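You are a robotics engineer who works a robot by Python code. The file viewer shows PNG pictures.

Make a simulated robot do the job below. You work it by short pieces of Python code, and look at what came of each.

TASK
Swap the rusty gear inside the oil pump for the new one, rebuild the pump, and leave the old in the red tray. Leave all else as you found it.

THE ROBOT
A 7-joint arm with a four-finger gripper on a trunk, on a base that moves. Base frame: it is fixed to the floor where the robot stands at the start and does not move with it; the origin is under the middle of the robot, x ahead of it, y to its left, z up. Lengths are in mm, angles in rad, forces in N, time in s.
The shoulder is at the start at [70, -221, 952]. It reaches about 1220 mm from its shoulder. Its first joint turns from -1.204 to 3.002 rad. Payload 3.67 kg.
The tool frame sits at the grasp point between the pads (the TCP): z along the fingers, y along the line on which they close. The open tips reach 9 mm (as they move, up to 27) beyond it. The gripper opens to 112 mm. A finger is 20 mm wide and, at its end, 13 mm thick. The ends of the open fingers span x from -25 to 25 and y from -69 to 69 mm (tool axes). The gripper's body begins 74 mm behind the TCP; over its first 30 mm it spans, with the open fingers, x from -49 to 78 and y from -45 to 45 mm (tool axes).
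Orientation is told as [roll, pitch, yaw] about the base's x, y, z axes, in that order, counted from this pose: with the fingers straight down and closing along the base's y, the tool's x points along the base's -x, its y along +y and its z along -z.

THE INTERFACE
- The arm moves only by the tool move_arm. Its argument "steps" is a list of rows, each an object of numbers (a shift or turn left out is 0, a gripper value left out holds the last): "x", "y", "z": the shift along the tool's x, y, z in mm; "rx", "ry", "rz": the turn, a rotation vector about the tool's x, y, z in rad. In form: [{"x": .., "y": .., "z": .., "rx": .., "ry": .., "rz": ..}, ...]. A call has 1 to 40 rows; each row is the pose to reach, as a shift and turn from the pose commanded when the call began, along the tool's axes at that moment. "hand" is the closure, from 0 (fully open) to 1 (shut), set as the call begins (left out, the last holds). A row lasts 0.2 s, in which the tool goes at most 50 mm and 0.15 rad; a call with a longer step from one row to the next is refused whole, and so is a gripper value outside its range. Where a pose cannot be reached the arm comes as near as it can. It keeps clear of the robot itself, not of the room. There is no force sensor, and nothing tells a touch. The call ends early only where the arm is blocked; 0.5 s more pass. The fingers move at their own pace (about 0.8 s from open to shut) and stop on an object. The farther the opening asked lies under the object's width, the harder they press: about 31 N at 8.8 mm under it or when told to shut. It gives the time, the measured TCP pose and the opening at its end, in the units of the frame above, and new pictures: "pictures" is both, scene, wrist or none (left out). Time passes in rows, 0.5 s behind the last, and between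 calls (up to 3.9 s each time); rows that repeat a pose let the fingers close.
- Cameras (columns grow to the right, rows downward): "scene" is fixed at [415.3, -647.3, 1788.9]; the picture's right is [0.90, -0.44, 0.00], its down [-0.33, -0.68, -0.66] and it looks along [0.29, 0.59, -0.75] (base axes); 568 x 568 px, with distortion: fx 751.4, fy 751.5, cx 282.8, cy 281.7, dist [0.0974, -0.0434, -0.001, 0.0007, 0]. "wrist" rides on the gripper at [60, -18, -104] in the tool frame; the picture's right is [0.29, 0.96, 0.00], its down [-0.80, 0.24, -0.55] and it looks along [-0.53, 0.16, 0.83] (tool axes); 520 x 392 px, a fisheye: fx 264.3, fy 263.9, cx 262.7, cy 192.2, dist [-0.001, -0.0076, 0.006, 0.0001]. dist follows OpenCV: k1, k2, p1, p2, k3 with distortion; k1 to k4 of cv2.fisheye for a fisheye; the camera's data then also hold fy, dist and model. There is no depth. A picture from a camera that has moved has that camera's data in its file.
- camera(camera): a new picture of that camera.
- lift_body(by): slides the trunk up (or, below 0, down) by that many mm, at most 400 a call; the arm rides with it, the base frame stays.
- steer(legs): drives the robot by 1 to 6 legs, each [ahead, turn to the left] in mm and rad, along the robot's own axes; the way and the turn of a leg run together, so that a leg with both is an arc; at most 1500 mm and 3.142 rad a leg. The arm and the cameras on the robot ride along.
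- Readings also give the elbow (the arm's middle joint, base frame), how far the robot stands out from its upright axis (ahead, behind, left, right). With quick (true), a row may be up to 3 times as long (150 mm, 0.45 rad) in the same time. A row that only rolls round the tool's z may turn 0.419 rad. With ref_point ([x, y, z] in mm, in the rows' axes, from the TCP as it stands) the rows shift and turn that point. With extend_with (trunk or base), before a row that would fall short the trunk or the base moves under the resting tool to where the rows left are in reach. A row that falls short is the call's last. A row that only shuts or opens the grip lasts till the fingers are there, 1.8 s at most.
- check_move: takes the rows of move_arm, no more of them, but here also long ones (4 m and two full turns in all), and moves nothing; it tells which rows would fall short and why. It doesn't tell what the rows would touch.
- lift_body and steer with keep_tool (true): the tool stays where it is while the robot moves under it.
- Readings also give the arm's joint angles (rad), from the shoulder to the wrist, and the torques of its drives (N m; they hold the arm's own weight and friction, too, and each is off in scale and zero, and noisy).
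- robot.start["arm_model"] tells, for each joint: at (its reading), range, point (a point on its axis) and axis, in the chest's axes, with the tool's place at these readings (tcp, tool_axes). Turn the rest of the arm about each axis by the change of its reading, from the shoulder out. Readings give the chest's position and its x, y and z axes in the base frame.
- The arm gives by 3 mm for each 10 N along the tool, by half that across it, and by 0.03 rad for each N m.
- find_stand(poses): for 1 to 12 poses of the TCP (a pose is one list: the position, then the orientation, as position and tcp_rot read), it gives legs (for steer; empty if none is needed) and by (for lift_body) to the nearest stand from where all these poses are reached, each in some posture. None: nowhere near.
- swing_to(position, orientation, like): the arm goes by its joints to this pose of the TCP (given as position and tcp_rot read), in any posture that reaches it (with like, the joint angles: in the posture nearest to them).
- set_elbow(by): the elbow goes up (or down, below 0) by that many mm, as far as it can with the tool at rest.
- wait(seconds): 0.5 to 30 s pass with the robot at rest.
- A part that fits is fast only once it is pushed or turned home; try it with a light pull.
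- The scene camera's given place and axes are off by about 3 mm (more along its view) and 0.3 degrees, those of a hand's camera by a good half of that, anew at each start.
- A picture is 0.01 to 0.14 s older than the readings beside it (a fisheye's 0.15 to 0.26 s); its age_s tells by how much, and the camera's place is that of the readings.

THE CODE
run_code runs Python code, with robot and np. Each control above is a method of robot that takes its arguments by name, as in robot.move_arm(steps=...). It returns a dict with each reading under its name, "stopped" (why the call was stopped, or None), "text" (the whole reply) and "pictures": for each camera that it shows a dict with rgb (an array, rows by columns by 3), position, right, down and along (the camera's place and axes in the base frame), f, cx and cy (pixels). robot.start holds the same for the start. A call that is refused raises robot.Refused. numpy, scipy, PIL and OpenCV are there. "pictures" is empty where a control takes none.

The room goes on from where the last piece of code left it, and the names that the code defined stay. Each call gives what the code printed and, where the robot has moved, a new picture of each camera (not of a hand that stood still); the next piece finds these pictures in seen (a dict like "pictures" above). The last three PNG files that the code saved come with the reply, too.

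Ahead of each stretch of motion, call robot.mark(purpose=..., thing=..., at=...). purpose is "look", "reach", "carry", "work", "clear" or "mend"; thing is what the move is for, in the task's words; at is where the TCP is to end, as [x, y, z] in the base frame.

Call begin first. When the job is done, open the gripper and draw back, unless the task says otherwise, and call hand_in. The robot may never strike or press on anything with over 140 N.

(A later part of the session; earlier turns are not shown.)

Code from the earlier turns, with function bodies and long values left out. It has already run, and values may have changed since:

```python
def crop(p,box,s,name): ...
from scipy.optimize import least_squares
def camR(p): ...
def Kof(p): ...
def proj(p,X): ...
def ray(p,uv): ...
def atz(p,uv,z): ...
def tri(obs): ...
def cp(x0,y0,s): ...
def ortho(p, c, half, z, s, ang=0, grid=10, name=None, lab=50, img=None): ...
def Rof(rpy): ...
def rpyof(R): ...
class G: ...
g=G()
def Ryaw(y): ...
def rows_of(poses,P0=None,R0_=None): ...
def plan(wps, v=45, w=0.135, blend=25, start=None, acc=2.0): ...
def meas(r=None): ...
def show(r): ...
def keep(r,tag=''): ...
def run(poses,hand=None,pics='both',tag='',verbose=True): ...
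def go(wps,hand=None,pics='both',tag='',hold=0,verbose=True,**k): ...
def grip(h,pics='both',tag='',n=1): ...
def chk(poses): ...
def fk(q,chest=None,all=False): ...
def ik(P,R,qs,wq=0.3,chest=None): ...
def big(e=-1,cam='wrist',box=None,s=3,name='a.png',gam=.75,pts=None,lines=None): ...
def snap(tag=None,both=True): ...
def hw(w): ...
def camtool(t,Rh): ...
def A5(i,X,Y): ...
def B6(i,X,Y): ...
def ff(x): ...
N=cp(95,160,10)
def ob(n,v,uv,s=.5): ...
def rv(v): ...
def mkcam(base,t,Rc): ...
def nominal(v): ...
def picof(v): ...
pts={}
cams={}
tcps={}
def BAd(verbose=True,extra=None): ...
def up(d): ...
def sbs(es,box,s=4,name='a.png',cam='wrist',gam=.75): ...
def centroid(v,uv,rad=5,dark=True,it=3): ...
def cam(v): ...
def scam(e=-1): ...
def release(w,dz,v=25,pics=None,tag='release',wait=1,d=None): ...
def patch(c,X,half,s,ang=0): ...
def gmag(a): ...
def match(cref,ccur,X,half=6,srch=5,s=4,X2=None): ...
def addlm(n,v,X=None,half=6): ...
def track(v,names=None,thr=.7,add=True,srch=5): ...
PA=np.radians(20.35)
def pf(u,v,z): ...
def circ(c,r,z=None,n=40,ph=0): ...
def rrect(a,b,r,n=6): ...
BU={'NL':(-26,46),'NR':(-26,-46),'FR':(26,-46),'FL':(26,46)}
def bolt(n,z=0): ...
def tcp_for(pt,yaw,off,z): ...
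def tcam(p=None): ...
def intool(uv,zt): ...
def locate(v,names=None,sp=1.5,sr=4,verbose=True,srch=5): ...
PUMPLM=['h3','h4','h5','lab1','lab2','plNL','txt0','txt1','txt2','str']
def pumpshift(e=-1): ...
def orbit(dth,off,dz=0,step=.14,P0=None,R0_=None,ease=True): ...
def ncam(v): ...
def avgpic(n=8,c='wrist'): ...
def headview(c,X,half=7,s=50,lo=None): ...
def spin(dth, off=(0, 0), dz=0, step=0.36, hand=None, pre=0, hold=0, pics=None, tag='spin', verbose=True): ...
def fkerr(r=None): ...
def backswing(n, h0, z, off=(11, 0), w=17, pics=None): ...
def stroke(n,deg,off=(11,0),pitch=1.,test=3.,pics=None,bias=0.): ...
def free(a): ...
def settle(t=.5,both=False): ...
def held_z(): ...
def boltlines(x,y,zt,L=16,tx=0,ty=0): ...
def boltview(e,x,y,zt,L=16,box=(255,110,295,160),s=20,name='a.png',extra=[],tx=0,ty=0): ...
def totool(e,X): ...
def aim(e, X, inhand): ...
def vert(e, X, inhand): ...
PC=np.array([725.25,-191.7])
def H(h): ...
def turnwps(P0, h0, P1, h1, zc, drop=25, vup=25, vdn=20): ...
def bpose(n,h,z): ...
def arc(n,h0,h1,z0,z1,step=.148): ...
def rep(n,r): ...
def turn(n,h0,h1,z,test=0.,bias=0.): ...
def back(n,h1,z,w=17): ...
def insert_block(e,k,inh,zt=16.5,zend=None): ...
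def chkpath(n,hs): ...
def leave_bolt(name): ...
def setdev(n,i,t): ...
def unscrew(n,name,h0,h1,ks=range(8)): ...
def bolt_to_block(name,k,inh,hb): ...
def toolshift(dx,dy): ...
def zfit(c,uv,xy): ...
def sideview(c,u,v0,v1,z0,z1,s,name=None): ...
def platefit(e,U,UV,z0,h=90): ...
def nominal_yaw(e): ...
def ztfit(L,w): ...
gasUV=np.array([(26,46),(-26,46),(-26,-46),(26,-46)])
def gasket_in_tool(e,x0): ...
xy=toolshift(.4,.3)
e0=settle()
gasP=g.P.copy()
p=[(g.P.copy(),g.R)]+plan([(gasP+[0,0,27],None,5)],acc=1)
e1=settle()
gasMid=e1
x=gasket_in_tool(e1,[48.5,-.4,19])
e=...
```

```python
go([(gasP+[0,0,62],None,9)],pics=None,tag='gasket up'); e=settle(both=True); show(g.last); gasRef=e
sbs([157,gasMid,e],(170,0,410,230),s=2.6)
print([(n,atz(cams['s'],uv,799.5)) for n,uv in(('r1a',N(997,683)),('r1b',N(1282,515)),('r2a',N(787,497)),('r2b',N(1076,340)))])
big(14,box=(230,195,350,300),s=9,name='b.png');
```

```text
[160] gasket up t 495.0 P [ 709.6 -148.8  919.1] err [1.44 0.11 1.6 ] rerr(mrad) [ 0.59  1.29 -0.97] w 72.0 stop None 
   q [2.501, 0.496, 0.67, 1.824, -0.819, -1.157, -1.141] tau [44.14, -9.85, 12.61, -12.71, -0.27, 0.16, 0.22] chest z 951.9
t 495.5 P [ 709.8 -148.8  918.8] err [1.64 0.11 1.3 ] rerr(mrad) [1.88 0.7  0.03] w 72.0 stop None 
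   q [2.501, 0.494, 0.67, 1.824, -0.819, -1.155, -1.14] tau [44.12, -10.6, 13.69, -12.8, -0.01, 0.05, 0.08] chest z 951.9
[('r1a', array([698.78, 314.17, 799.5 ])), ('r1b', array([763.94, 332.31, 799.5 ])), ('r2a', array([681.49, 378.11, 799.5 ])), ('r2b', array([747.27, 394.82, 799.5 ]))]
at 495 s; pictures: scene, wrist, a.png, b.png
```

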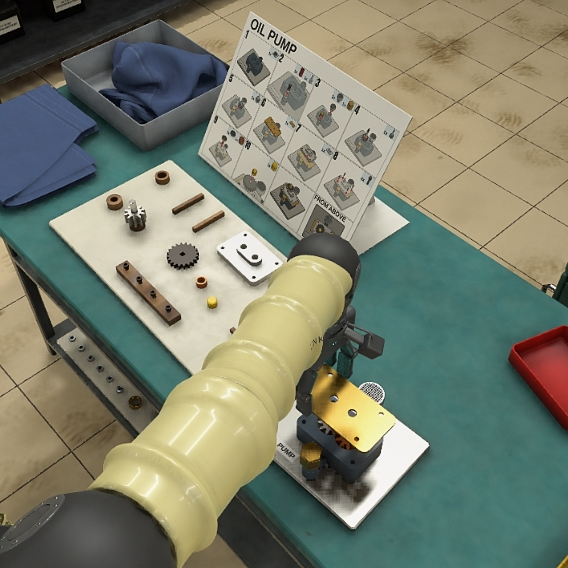

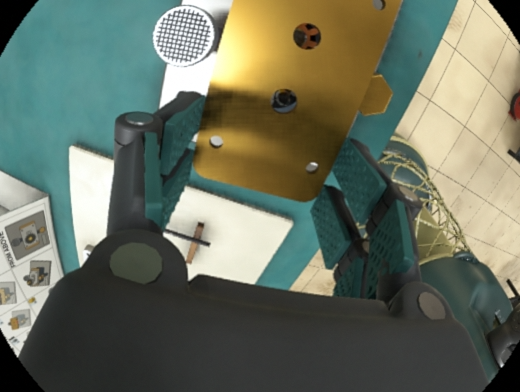

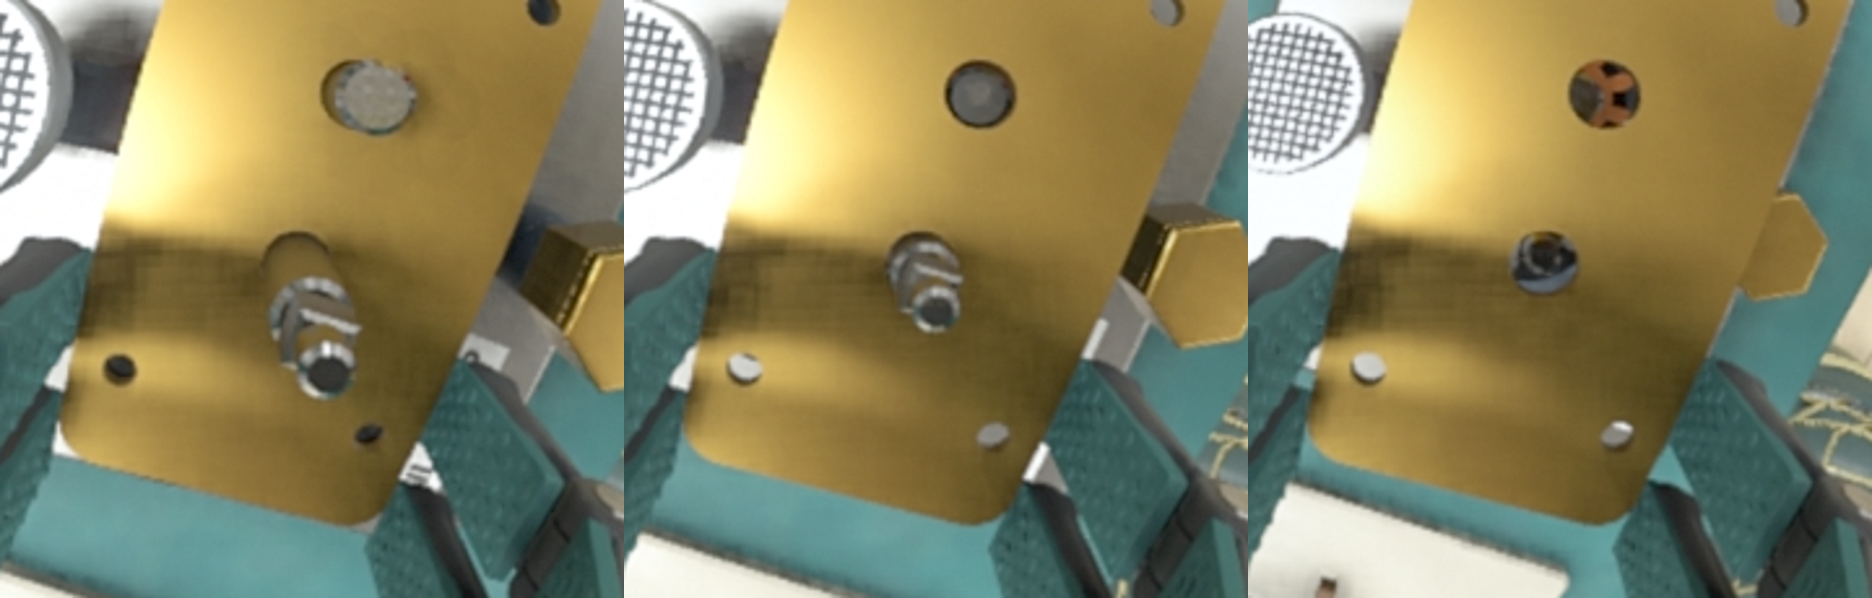

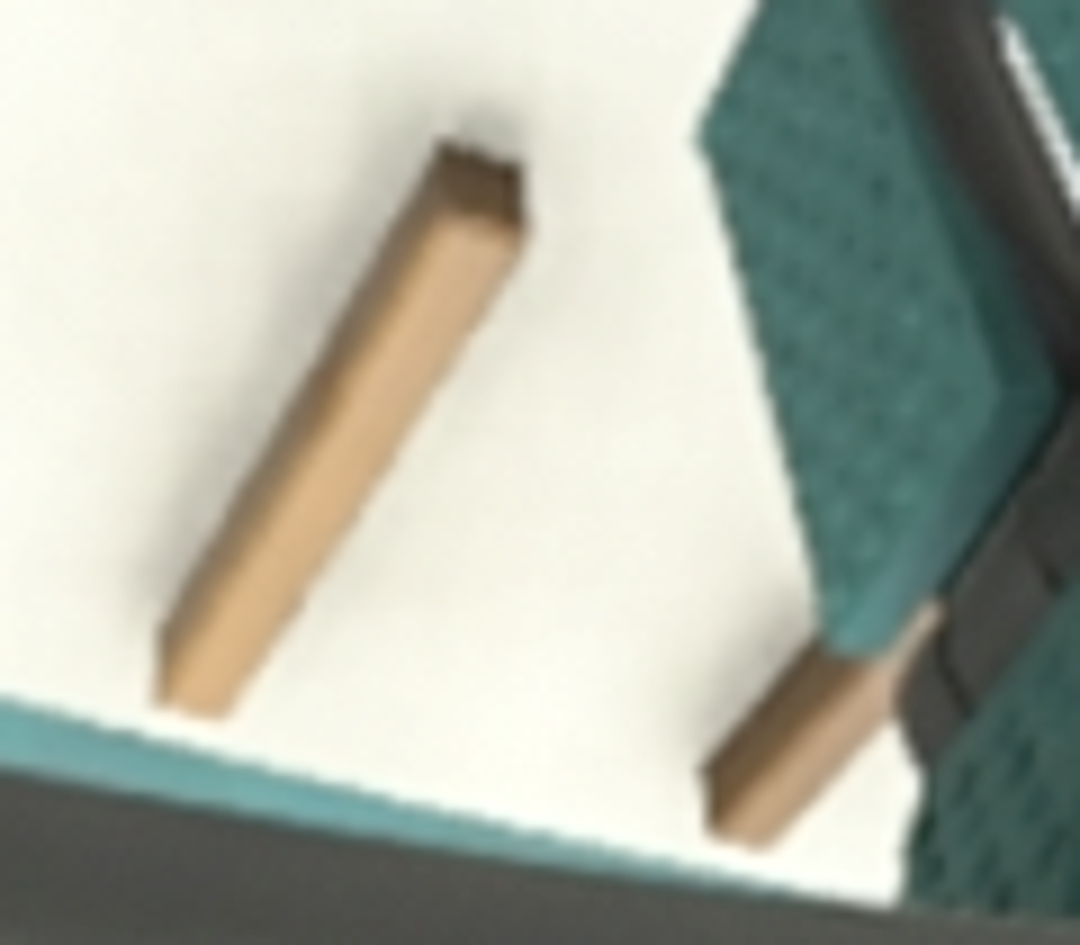

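```python
A=cp(230,195,9); b=atz(cam(14),A(482,152),792); t=zfit(cam(14),A(482,226),b); print(b,t, atz(cam(14),A(195,712),t[2]), atz(cam(14),A(736,840),t[2]))
print(tri([(cam(14),A(195,712)),(cams['s'],N(1285,512))]),tri([(cam(14),A(736,840)),(cams['s'],N(1078,338))]),tri([(cam(14),A(482,226)),(cams['s'],N(992,686))]))
HG=np.degrees(np.radians(14)-PA)+90
Pg,Rg=tcp_for((722.5,353),H(HG),(48.5,-.4),823)
chk([(up(10),g.R),(Pg+[0,0,70],Rg),(Pg,Rg)])
```

```text
[697.13 311.7  792.  ] [697.56 311.25 802.12] [764.2  329.72 802.12] [747.84 390.76 802.12]
(array([763.51, 329.29, 802.9 ]), [array([0. , 0.1]), array([0. , 0.1])]) (array([746.04, 389.05, 804.49]), [array([0.4, 0.5]), array([0.1, 0.3])]) (array([696.77, 310.51, 803.14]), [array([ 0. , -0.3]), array([ 0. , -0.1])])
every row is in reach
at 495 s; pictures: scene, wrist
```

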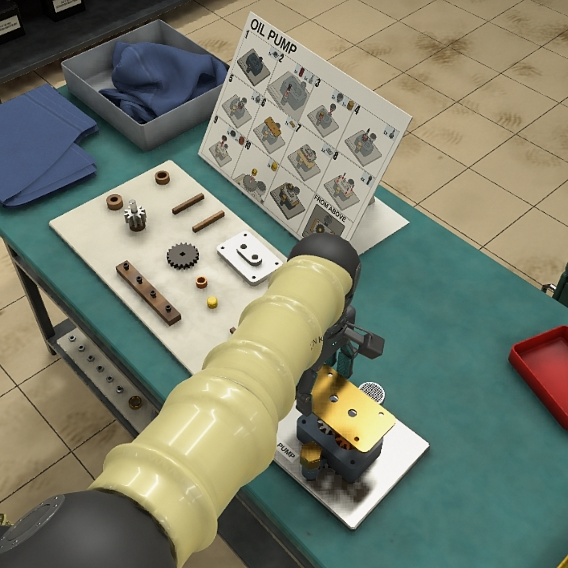

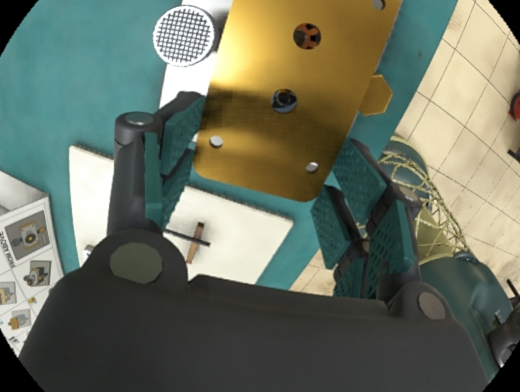

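```python
HG=np.degrees(np.radians(14.8)-PA)+90
Pg,Rg=tcp_for((721.6,351),H(HG),(48.5,-.4),824.8)
go([(up(14),None,10),(Pg+[0,-130,85],Rg,38),(Pg+[0,0,50],None,38),(Pg+[0,0,9],None,20),(Pg,None,4)],pics=None,tag='gasket down',blend=30,acc=3); e=settle(both=True); show(g.last); g.head=HG; gasMat=(g.P.copy(),g.R.copy()); gasDown=e
big(s=2.5,gam=.7); big(cam='scene',box=(270,360,410,500),s=8,name='b.png');
```

```text
[162] gasket down t 500.7 P [710.4 398.2 826.7] err [1.58 0.41 1.9 ] rerr(mrad) [-6.26 -3.72  0.9 ] w 72.0 stop None 
   q [2.108, -0.363, 0.988, 1.075, -0.717, -1.246, -0.702] tau [48.65, 17.02, 9.16, -13.46, 0.31, 0.44, 0.29] chest z 951.3
t 501.2 P [710.1 398.3 826.7] err [1.28 0.51 1.9 ] rerr(mrad) [-6.26 -3.72  0.9 ] w 72.0 stop None 
   q [2.108, -0.363, 0.988, 1.077, -0.717, -1.246, -0.7] tau [49.04, 16.69, 9.24, -12.9, 0.09, 0.62, 0.13] chest z 951.2
at 501 s; pictures: scene, wrist, a.png, b.png
```

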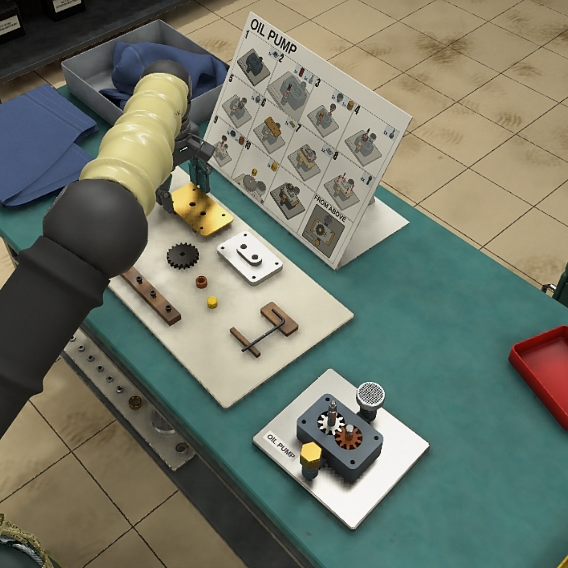

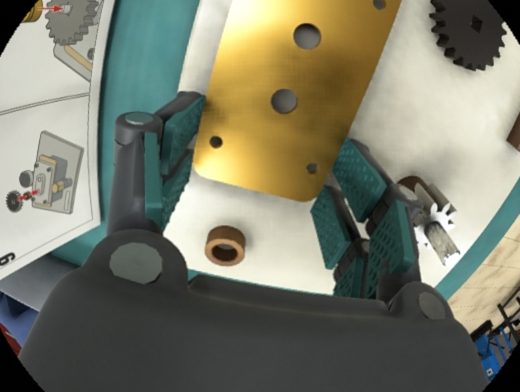

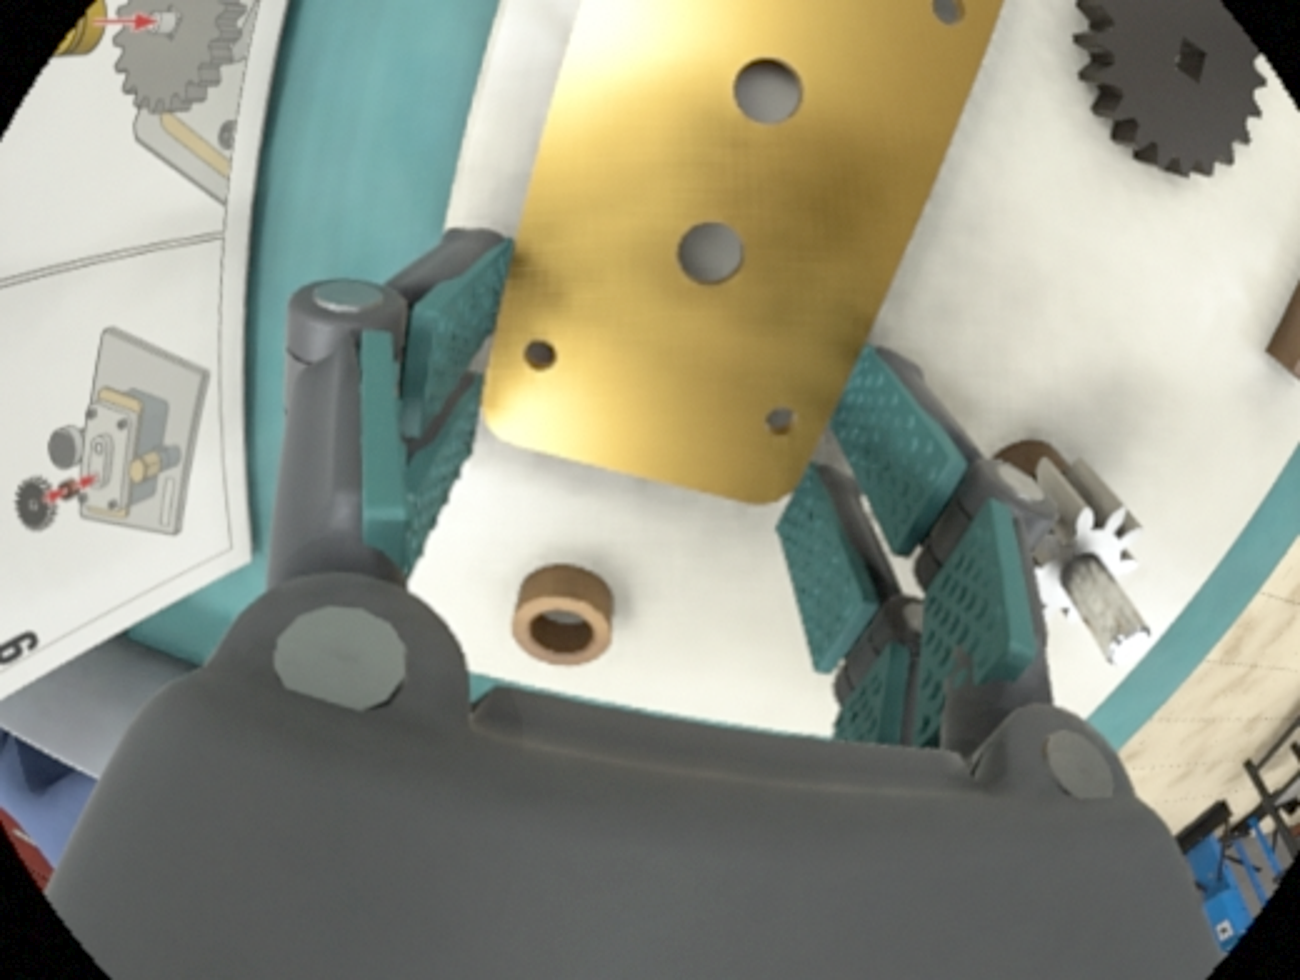

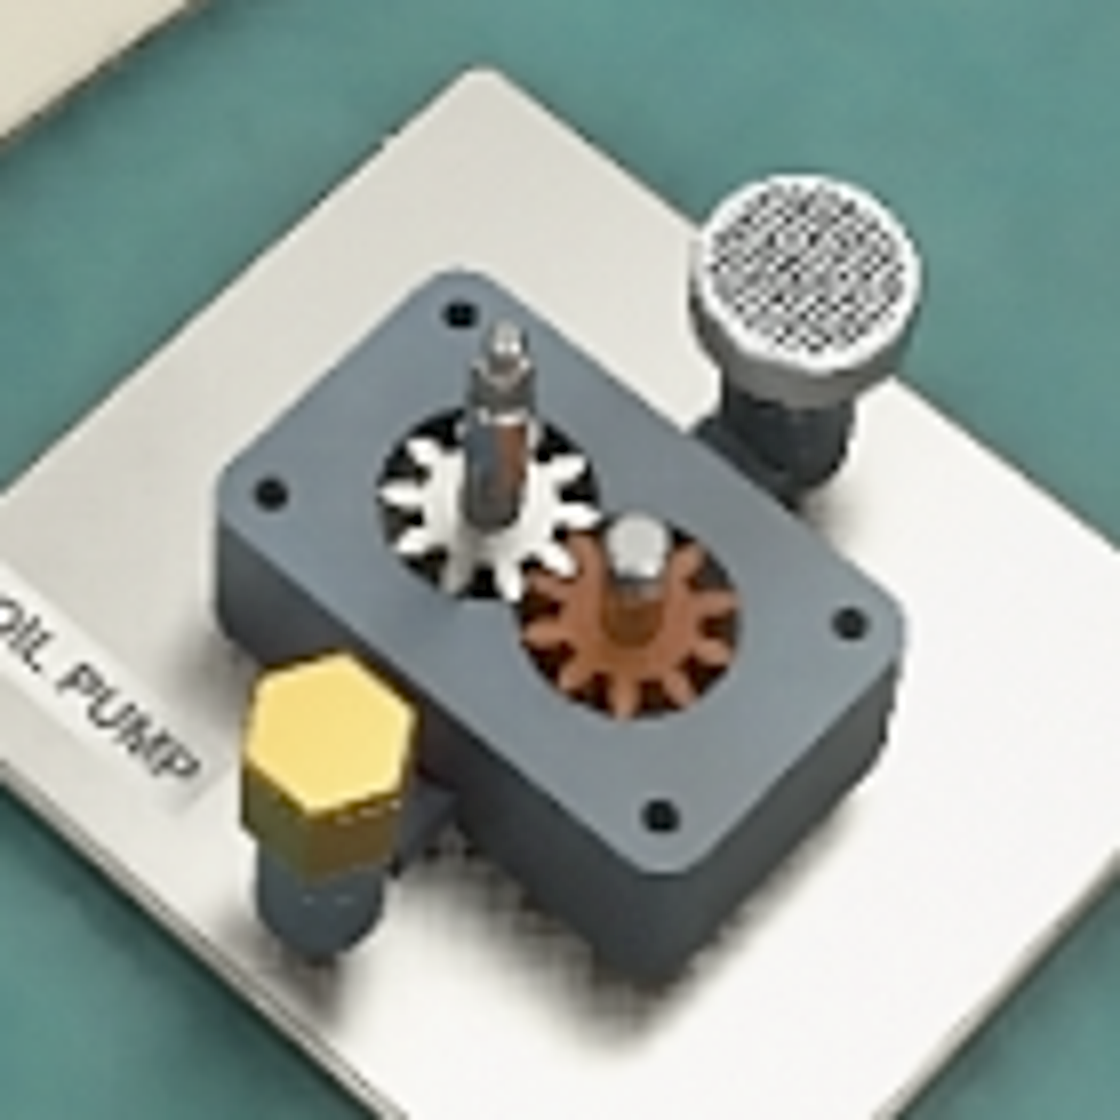

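```python
import inspect
print(g.P, rpyof(g.R), len(g.log))
print({k:np.round(v,1).tolist() for k,v in pts.items()})
i=snap(both=True)
print(i)
```

```text
[708.82 397.79 824.8 ] [0.   0.   1.83] 164
{'h1': [657.1, -226.1, 854.0], 'h2': [652.0, -211.4, 854.6], 'h3': [661.6, -198.8, 853.7], 'h4': [677.2, -200.9, 852.3], 'h5': [682.9, -216.0, 851.8], 'h6': [672.8, -228.2, 852.5], 'lab1': [629.2, -134.1, 795.4], 'lab2': [644.1, -128.3, 795.1], 'bNR': [716.5, -243.9, 856.5], 'bNL': [685.1, -157.8, 854.5], 'bFR': [764.6, -225.0, 857.7], 'cap': [719.4, -176.8, 896.4], 'idler': [730.9, -207.4, 860.7], 'plNL': [614.0, -129.6, 794.0], 'str': [788.6, -168.8, 850.9], 'matNR': [600.0, -63.4, 792.3], 'keyend': [663.1, 15.7, 805.0], 'hole1': [585.1, 143.8, 806.7], 'hole2': [574.3, 184.3, 806.7], 'hole3': [563.6, 224.8, 806.6], 'hole4': [553.0, 265.0, 806.8], 'keyshort': [743.1, 71.3, 804.6], 'matFR': [866.5, 9.6, 792.7], 'blkA': [578.5, 123.5, 806.3], 'blkC': [536.4, 280.3, 805.3], 'blkD': [559.3, 285.6, 806.1], 'ringB': [694.6, 477.9, 802.2], 'txt0': [641.0, -139.3, 795.3], 'txt1': [647.3, -159.0, 795.2], 'txt2': [654.7, -178.5, 794.4], 'ringA': [588.0, 445.6, 808.1], 'gtop': [608.5, 381.1, 849.9], 'sprm': [655.1, 259.4, 802.4], 'capm': [660.1, 134.7, 805.7], 'stub': [719.6, -176.1, 890.9], 'spacer': [721.8, -174.0, 864.4], 'bFL': [733.7, -139.9, 855.2], 'hd1': [586.0, 143.0, 817.5], 'hd2': [573.8, 184.5, 816.9], 'blkB': [601.2, 128.4, 805.2], 'spcm': [660.6, 185.9, 804.0], 'matNL': [462.5, 456.2, 790.7]}
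{'stopped': None, 'text': 'taken', 'taken': '', 'pictures': {'scene': {'position': array([ 415.3, -647.3, 1788.9]), 'right': array([ 0.9 , -0.44,  0.  ]), 'down': array([-0.33, -0.68, -0.66]), 'along': array([ 0.29,  0.59, -0.75]), 'f': 751.4, 'cx': 282.8, 'cy': 281.7, 'fy': 751.5, 'dist': array([ 0.1 , -0.04, -0.  ,  0.  ,  0.  ]), 'model': 'radial', 'age_s': 0.103, 'rgb': array([[[ 10,   7,   7],
        [ 10,   7,   7],
        [ 10,   7,   7],
        ...,
        [138, 125,  96],
        [139, 125,  96],
        [139, 125,  96]],

       [[ 10,   7,   8],
        [  9,   7,   7],
        [  9,   6,   6],
        ...,
        [141, 128,  98],
        [139, 125,  96],
        [141, 127,  97]],

       [[ 11,   8,   9],
        [ 10,   7,   8],
        [ 10,   8,   8],
        ...,
        [139, 125,  95],
        [139, 125,  96],
        [139, 125,  96]],

       ...,

       [[ 59,  70,  68],
        [ 60,  72,  69],
        [ 61,  74,  70],
        ...,
        [105,  82,  13],
        [106,  84,  19],
        [114,  90,  30]],

       [[ 58,  69,  66],
        [ 58,  70,  67],
        [ 59,  71,  67],
        ...,
        [112,  89,  22],
        [116,  93,  29],
        [118,  94,  32]],

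       [[ 68,  79,  73],
        [ 58,  70,  66],
        [ 61,  73,  69],
        ...,
        [118,  94,  29],
        [122,  98,  34],
        [115,  90,  25]]], shape=(568, 568, 3), dtype=uint8)}}}
at 501 s; pictures: none, as the robot has not moved
```

```python
print(len(g.log), g.log[-1].keys())
big(-1,'scene',None,1.8,'a.png'); big(-1,'wrist',None,2,'b.png')
```

```text
164 dict_keys(['tag', 'Pc', 'Rc', 'hand', 'r', 'pics'])
at 501 s; pictures: a.png, b.png
```

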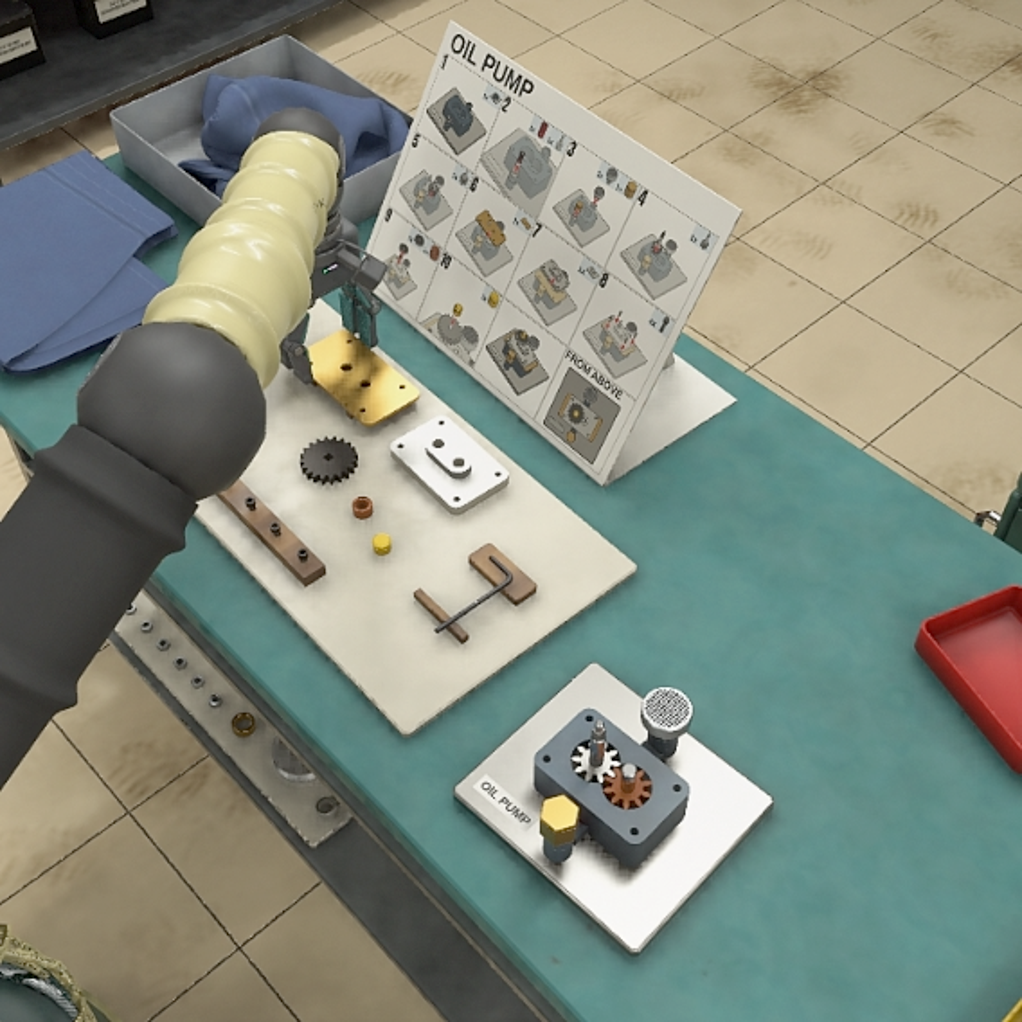

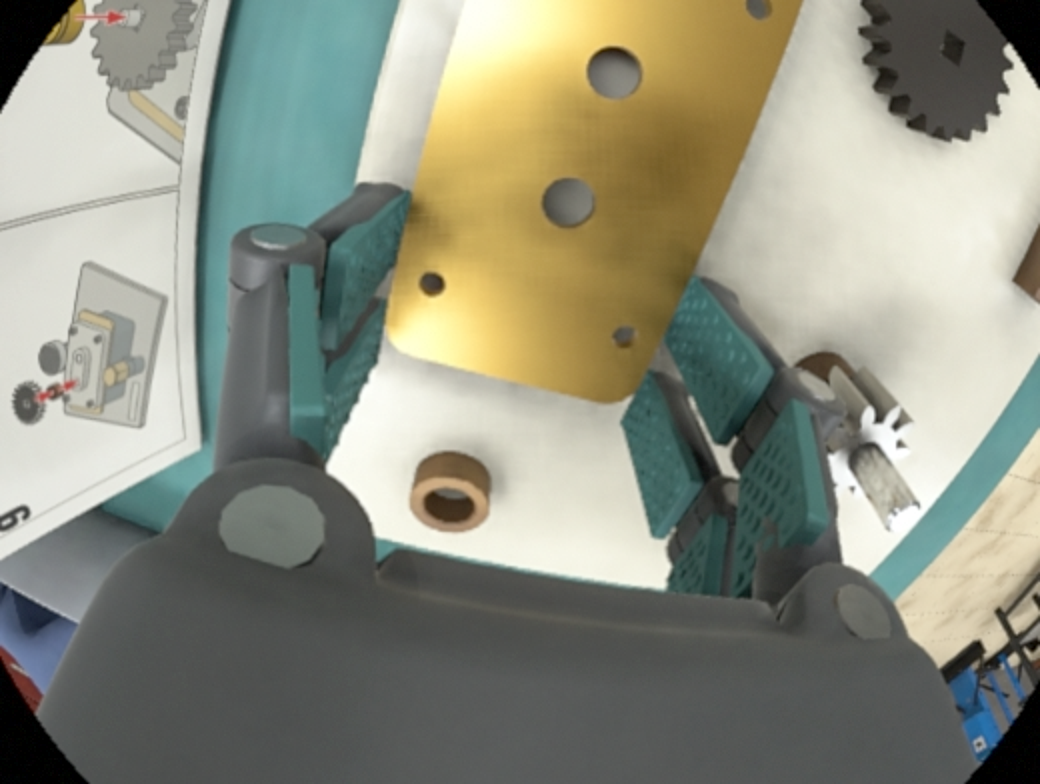

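```python
ID=pf(0,-16,860.6)
HI=-65
Pi,Ri=tcp_for(ID,H(HI),(12,0),912)
p1=[(g.P.copy(),g.R)]+plan([(g.P+[0,0,32],None,25)],acc=1.5)
wp=turnwps(g.P+[0,0,32],HG,Pi,HI,(900,935),vup=40,vdn=25)
full=[(g.P.copy(),g.R)]+plan([(g.P+[0,0,32],None,25)]+wp)
print(len(full)); chk(full[:40])
for k,(P,R) in enumerate(full[:8]): print(k,P.round(1))
```

```text
26
every row is in reach
0 [708.8 397.8 824.8]
1 [708.8 397.8 830.9]
2 [708.8 397.8 849.2]
3 [708.8 397.7 883.6]
4 [709.7 379.5 901. ]
5 [711.3 348.3 902.8]
6 [712.8 317.1 904.6]
7 [714.4 285.9 906.4]
at 501 s; pictures: scene, wrist
```

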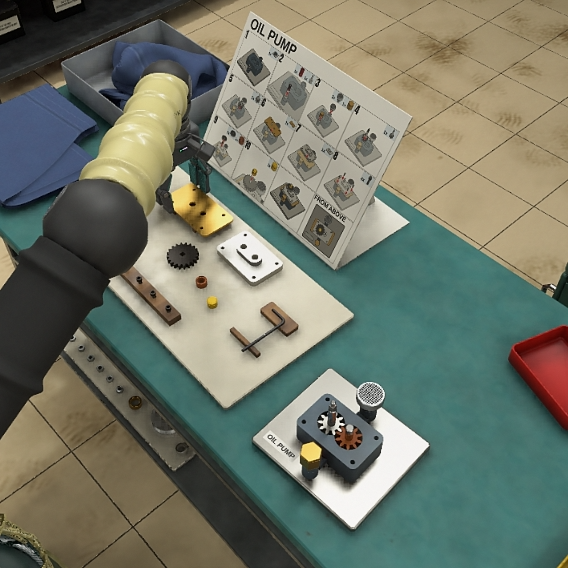

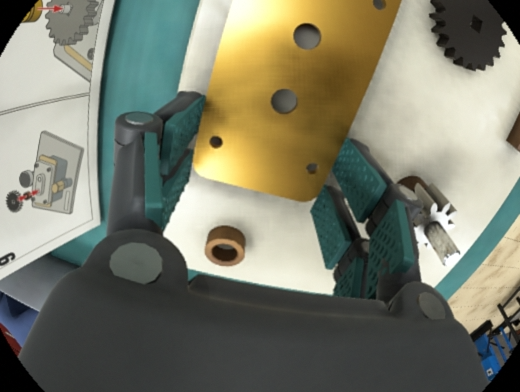

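```python
robot.mark(purpose='clear',thing='gasket',at=[float(g.P[0]),float(g.P[1]),890.])
release(84,62,v=30,pics='wrist',tag='gasket off'); gasLeft=len(g.log)-1
robot.mark(purpose='reach',thing='rusty gear',at=[float(Pi[0]),float(Pi[1]),862.])
wp=turnwps(g.P,HG,Pi,HI,(905,935),vup=40,vdn=25)
go(wp,hand=hw(26),pics=None,tag='over idler'); g.head=HI
e=settle(both=True); print(e); idl0=e
big(e,'wrist',None,2,'a.png'); big(gasLeft,'wrist',None,2,'b.png')
```

```text
[164] gasket off t 502.9 P [710.5 399.3 887.2] err [1.68 1.51 0.4 ] rerr(mrad) [-0.77  2.9   1.89] w 84.1 stop None 
   q [2.15, -0.349, 1.031, 1.033, -0.693, -1.328, -0.723] tau [48.12, 16.96, 8.36, -14.16, 0.06, -0.02, 0.13] chest z 952.9
[165] over idler t 507.9 P [ 740.4 -215.5  912.1] err [ 1.05 -0.37  0.1 ] rerr(mrad) [ 0.74 -4.95 -0.7 ] w 26.3 stop None 
   q [2.66, 0.157, 0.157, 1.761, -0.265, -0.93, 1.007] tau [42.07, -6.52, 2.58, -15.03, 0.15, -0.05, 0.15] chest z 952.6
166
at 508 s; pictures: scene, wrist, a.png, b.png
```

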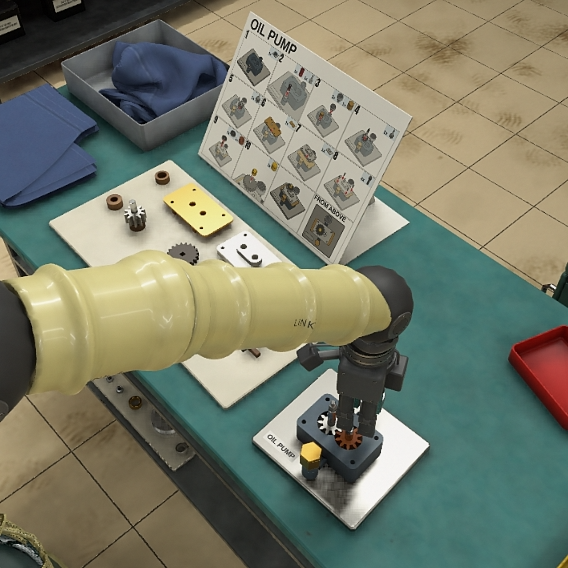

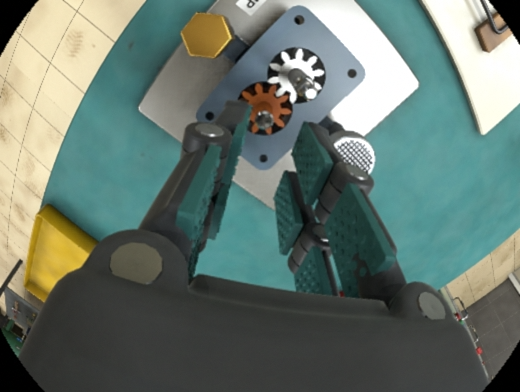

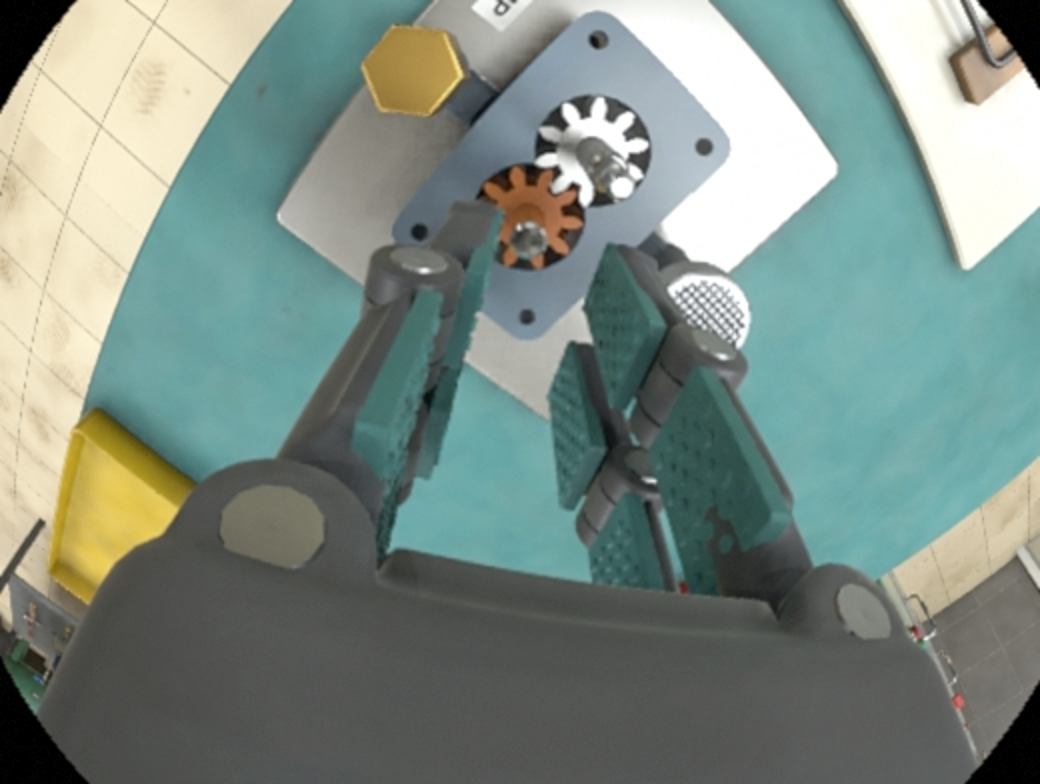

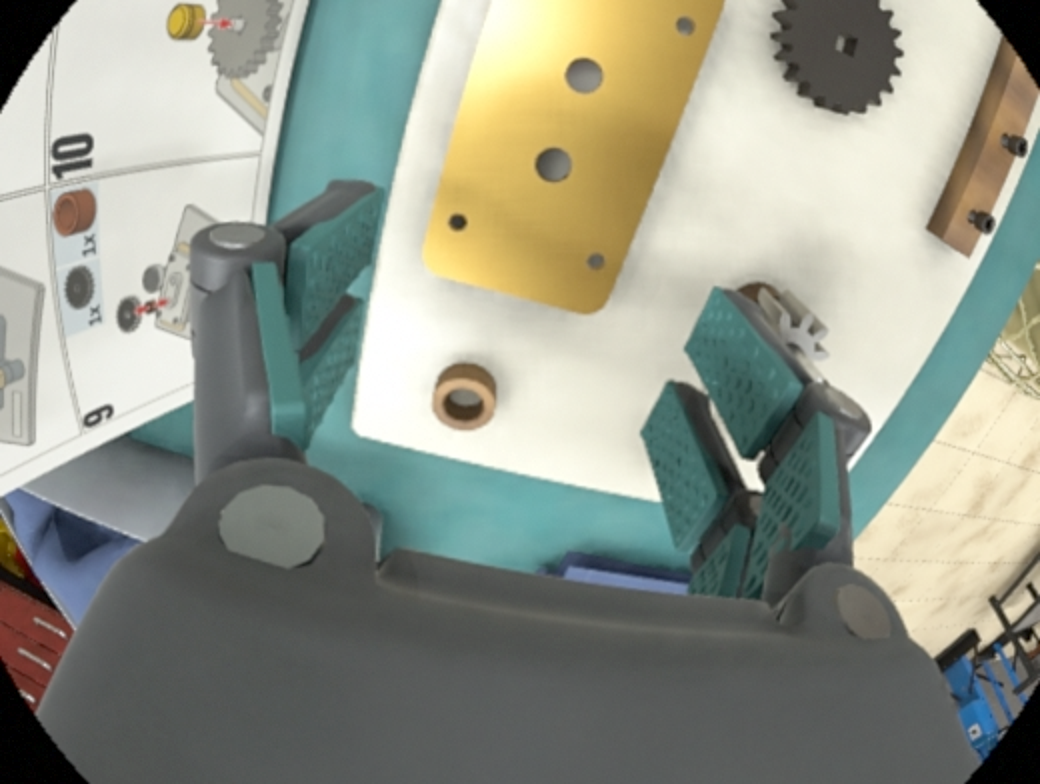

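```python
c=ncam(idl0)
hs={n:bolt(n,834.5) for n in BU}
for n in hs: print(n,proj(c,hs[n]).round(1))
ortho(c,PC,(60,70),834.5,7,ang=PA,grid=10,name='a.png')
big(idl0,'wrist',(180,0,380,180),5,'b.png')
```

```text
NL [303.3  19. ]
NR [213.4 115.4]
FR [267.1 158.1]
FL [356.   72.9]
at 508 s; pictures: a.png, b.png
```

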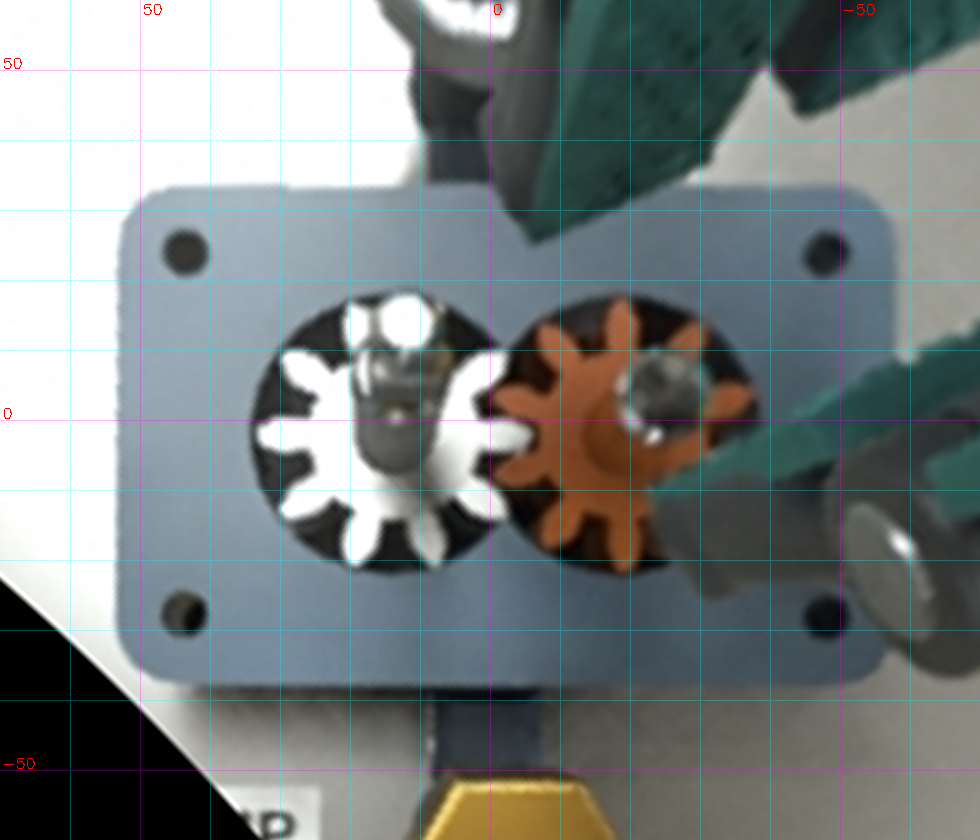

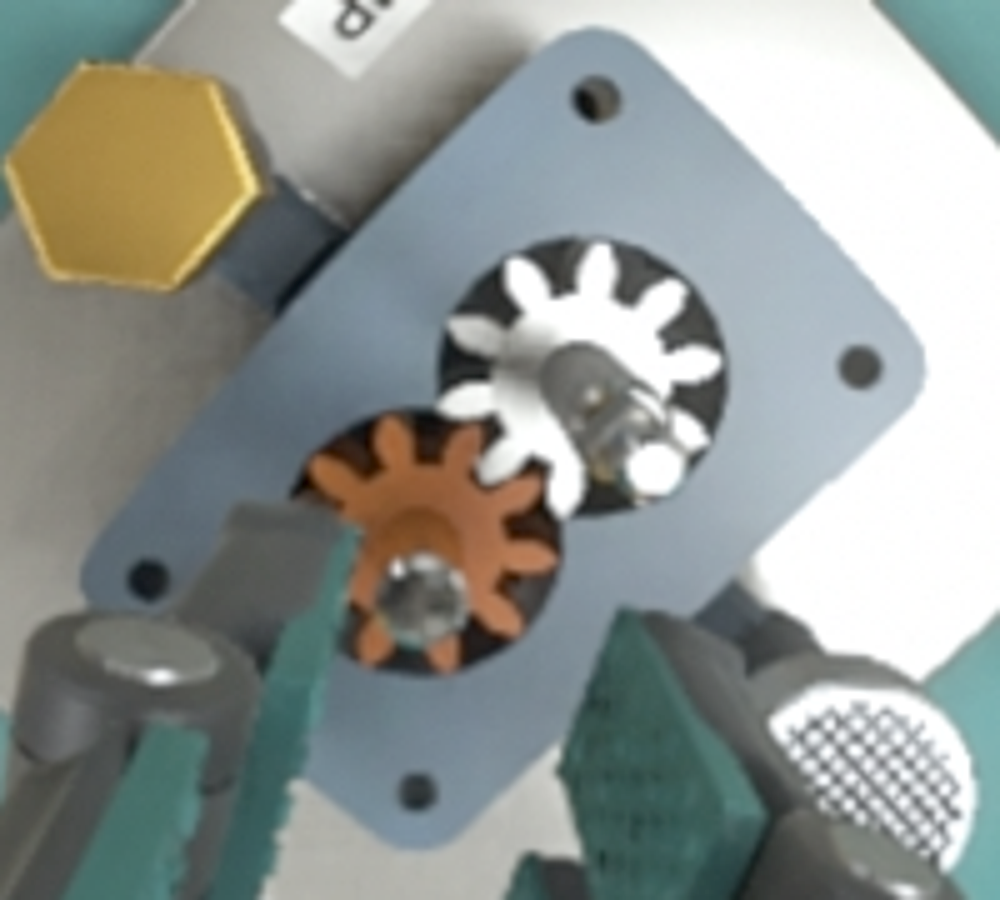

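```python
def fitpose(v,X,U,sp=2.5,sr=4,sig=.25,verbose=True):
    P0,R0_=nominal(v); R0_=g.dR@R0_; base=picof(v); X=np.array(X); U=np.array(U)
    def mk(d): R=rv(d[3:])@R0_; return mkcam(base,P0+d[:3]+R@g.the,R@g.Rhe),R
    s=least_squares(lambda d:np.r_[((proj(mk(d)[0],X)-U)/sig).ravel(),d[:3]/sp,d[3:]/sr],np.zeros(6),loss='soft_l1')
    cams[v],R=mk(s.x); tcps[v]=(P0+s.x[:3],R)
    if verbose: print('fit',v,'d',s.x.round(2),'res px',(s.fun[:-6]*sig).round(2))
    return s.x
def holefit(v,z=834.5,names=('NL','NR','FR','FL'),d0=(0,0),rad=6,**k):
    c=ncam(v); X=[bolt(n,z) for n in names]; U=[centroid(v,proj(c,x)+d0,rad=rad) for x in X]
    return fitpose(v,X,U,**k),U
d,U=holefit(idl0,d0=(-3.5,.5))
print(np.round(U,1))
c=cam(idl0)
top=pf(0,-16,860.6)
big(c,None,(230,80,310,150),10,'a.png',lines=[circ(top,6),circ(pf(0,-16,834.5),19.2),circ(pf(0,-16,834.5),6)])
print(totool(idl0,top), aim(idl0,top,(12,0,0)), g.P)
ortho(c,PC,(45,60),834.5,8,ang=PA,grid=0,name='b.png');
```

```text
fit 166 d [ 1.06  2.91  0.8   0.47 -0.49  2.6 ] res px [-0.06 -0.12  0.19  0.05 -0.07  0.05 -0.    0.02]
[[298.7  19.5]
 [209.2 115.6]
 [263.  158. ]
 [351.6  73. ]]
[10.79 -2.65 52.19] [ 738.32 -218.01] [ 739.35 -215.13  912.  ]
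at 508 s; pictures: a.png, b.png
```

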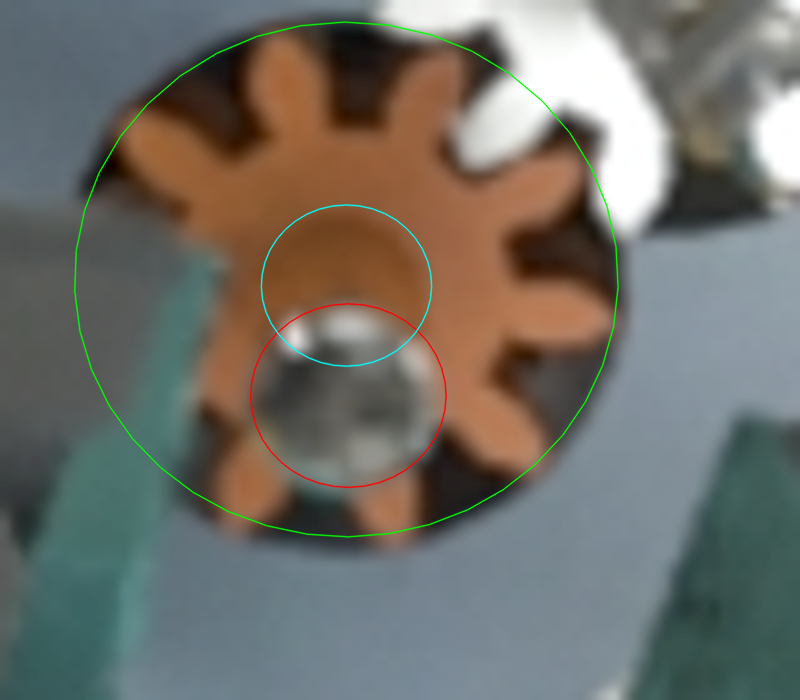

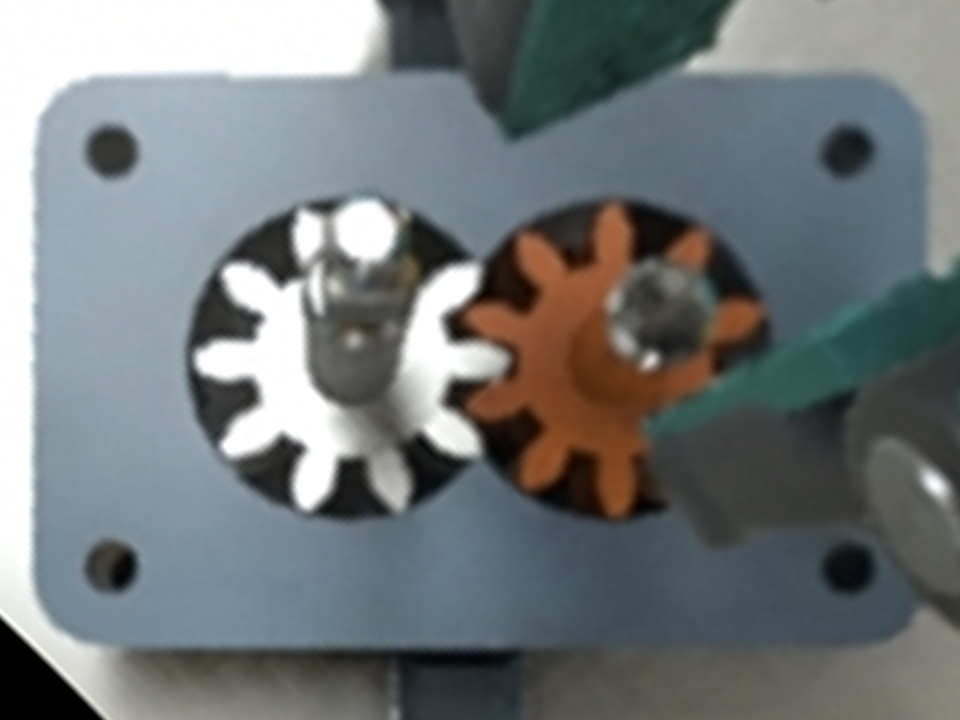

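```python
A=np.r_[738.6,-217.7,863.]
go([(np.r_[A[:2],890],None,25),(A,None,18)],pics=None,tag='round idler')
e=settle(); idl1=e
c=ncam(e)
for n in hs: print(n,proj(c,hs[n]).round(1))
big(e,'wrist',None,2,'a.png',lines=[circ(top,5.5)]) if False else big(c,None,None,2,'a.png',lines=[circ(top,5.5)],pts=list(hs.values()));
```

```text
[167] round idler t 509.7 P [ 738.  -216.7  861.9] err [-0.6  1.  -1.1] rerr(mrad) [-0.67 -6.37 -0.7 ] w 26.3 stop None 
   q [2.608, 0.157, 0.147, 1.796, -0.283, -0.843, 1.016] tau [43.07, -4.82, 2.3, -14.11, 0.2, 0.16, 0.12] chest z 952.3
NL [323.4  12.2]
NR [203.  140.3]
FR [272.6 193.1]
FL [389.3  86.3]
at 510 s; pictures: scene, wrist, a.png
```

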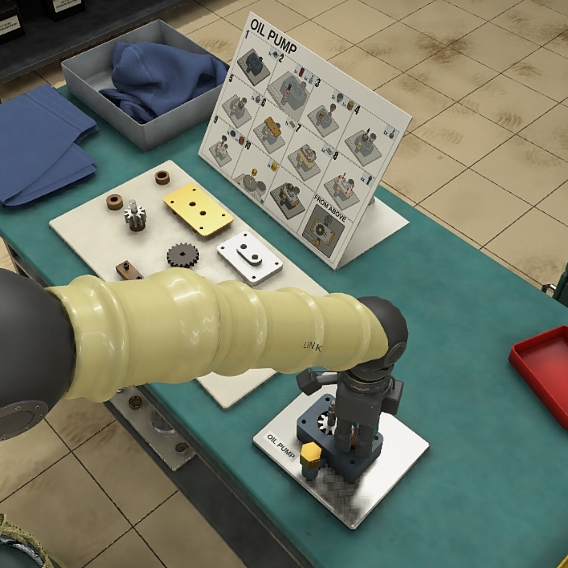

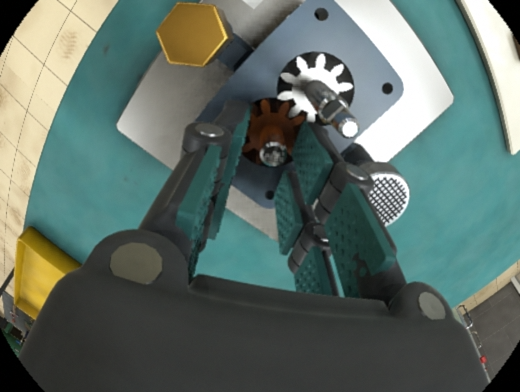

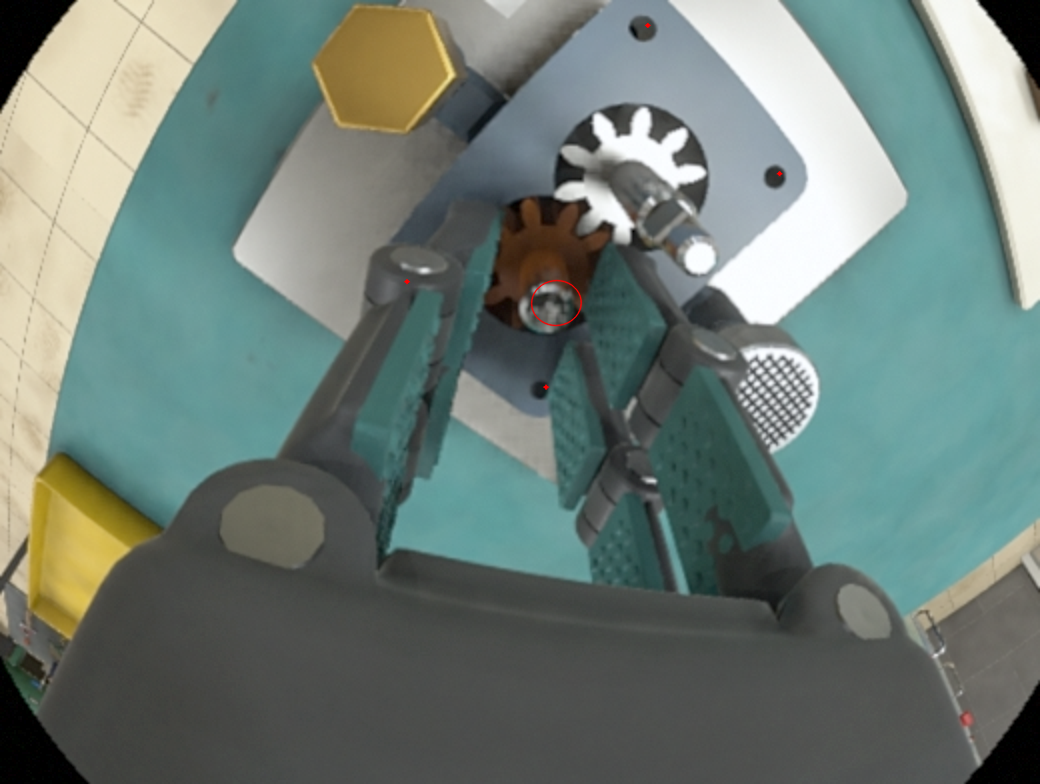

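```python
c=ncam(idl1); X=[hs['NL'],hs['FL']]; U=[centroid(idl1,proj(c,x)+(-2,1),rad=7) for x in X]
U.append(centroid(idl1,(269.8,194.5),rad=4.5)); X.append(hs['FR'])
fitpose(idl1,X,U,sr=2.5)
print(totool(idl1,top))
big(cam(idl1),None,(230,80,330,210),7,'a.png',lines=[circ(top,5.5),circ(pf(0,-16,834.5),20.2)],pts=X);
```

```text
fit 168 d [-0.11  1.81 -0.2  -0.1  -0.19  3.55] res px [-0.11 -0.12 -0.04  0.1   0.24  0.02]
[11.92  1.21  2.18]
at 510 s; pictures: a.png
```

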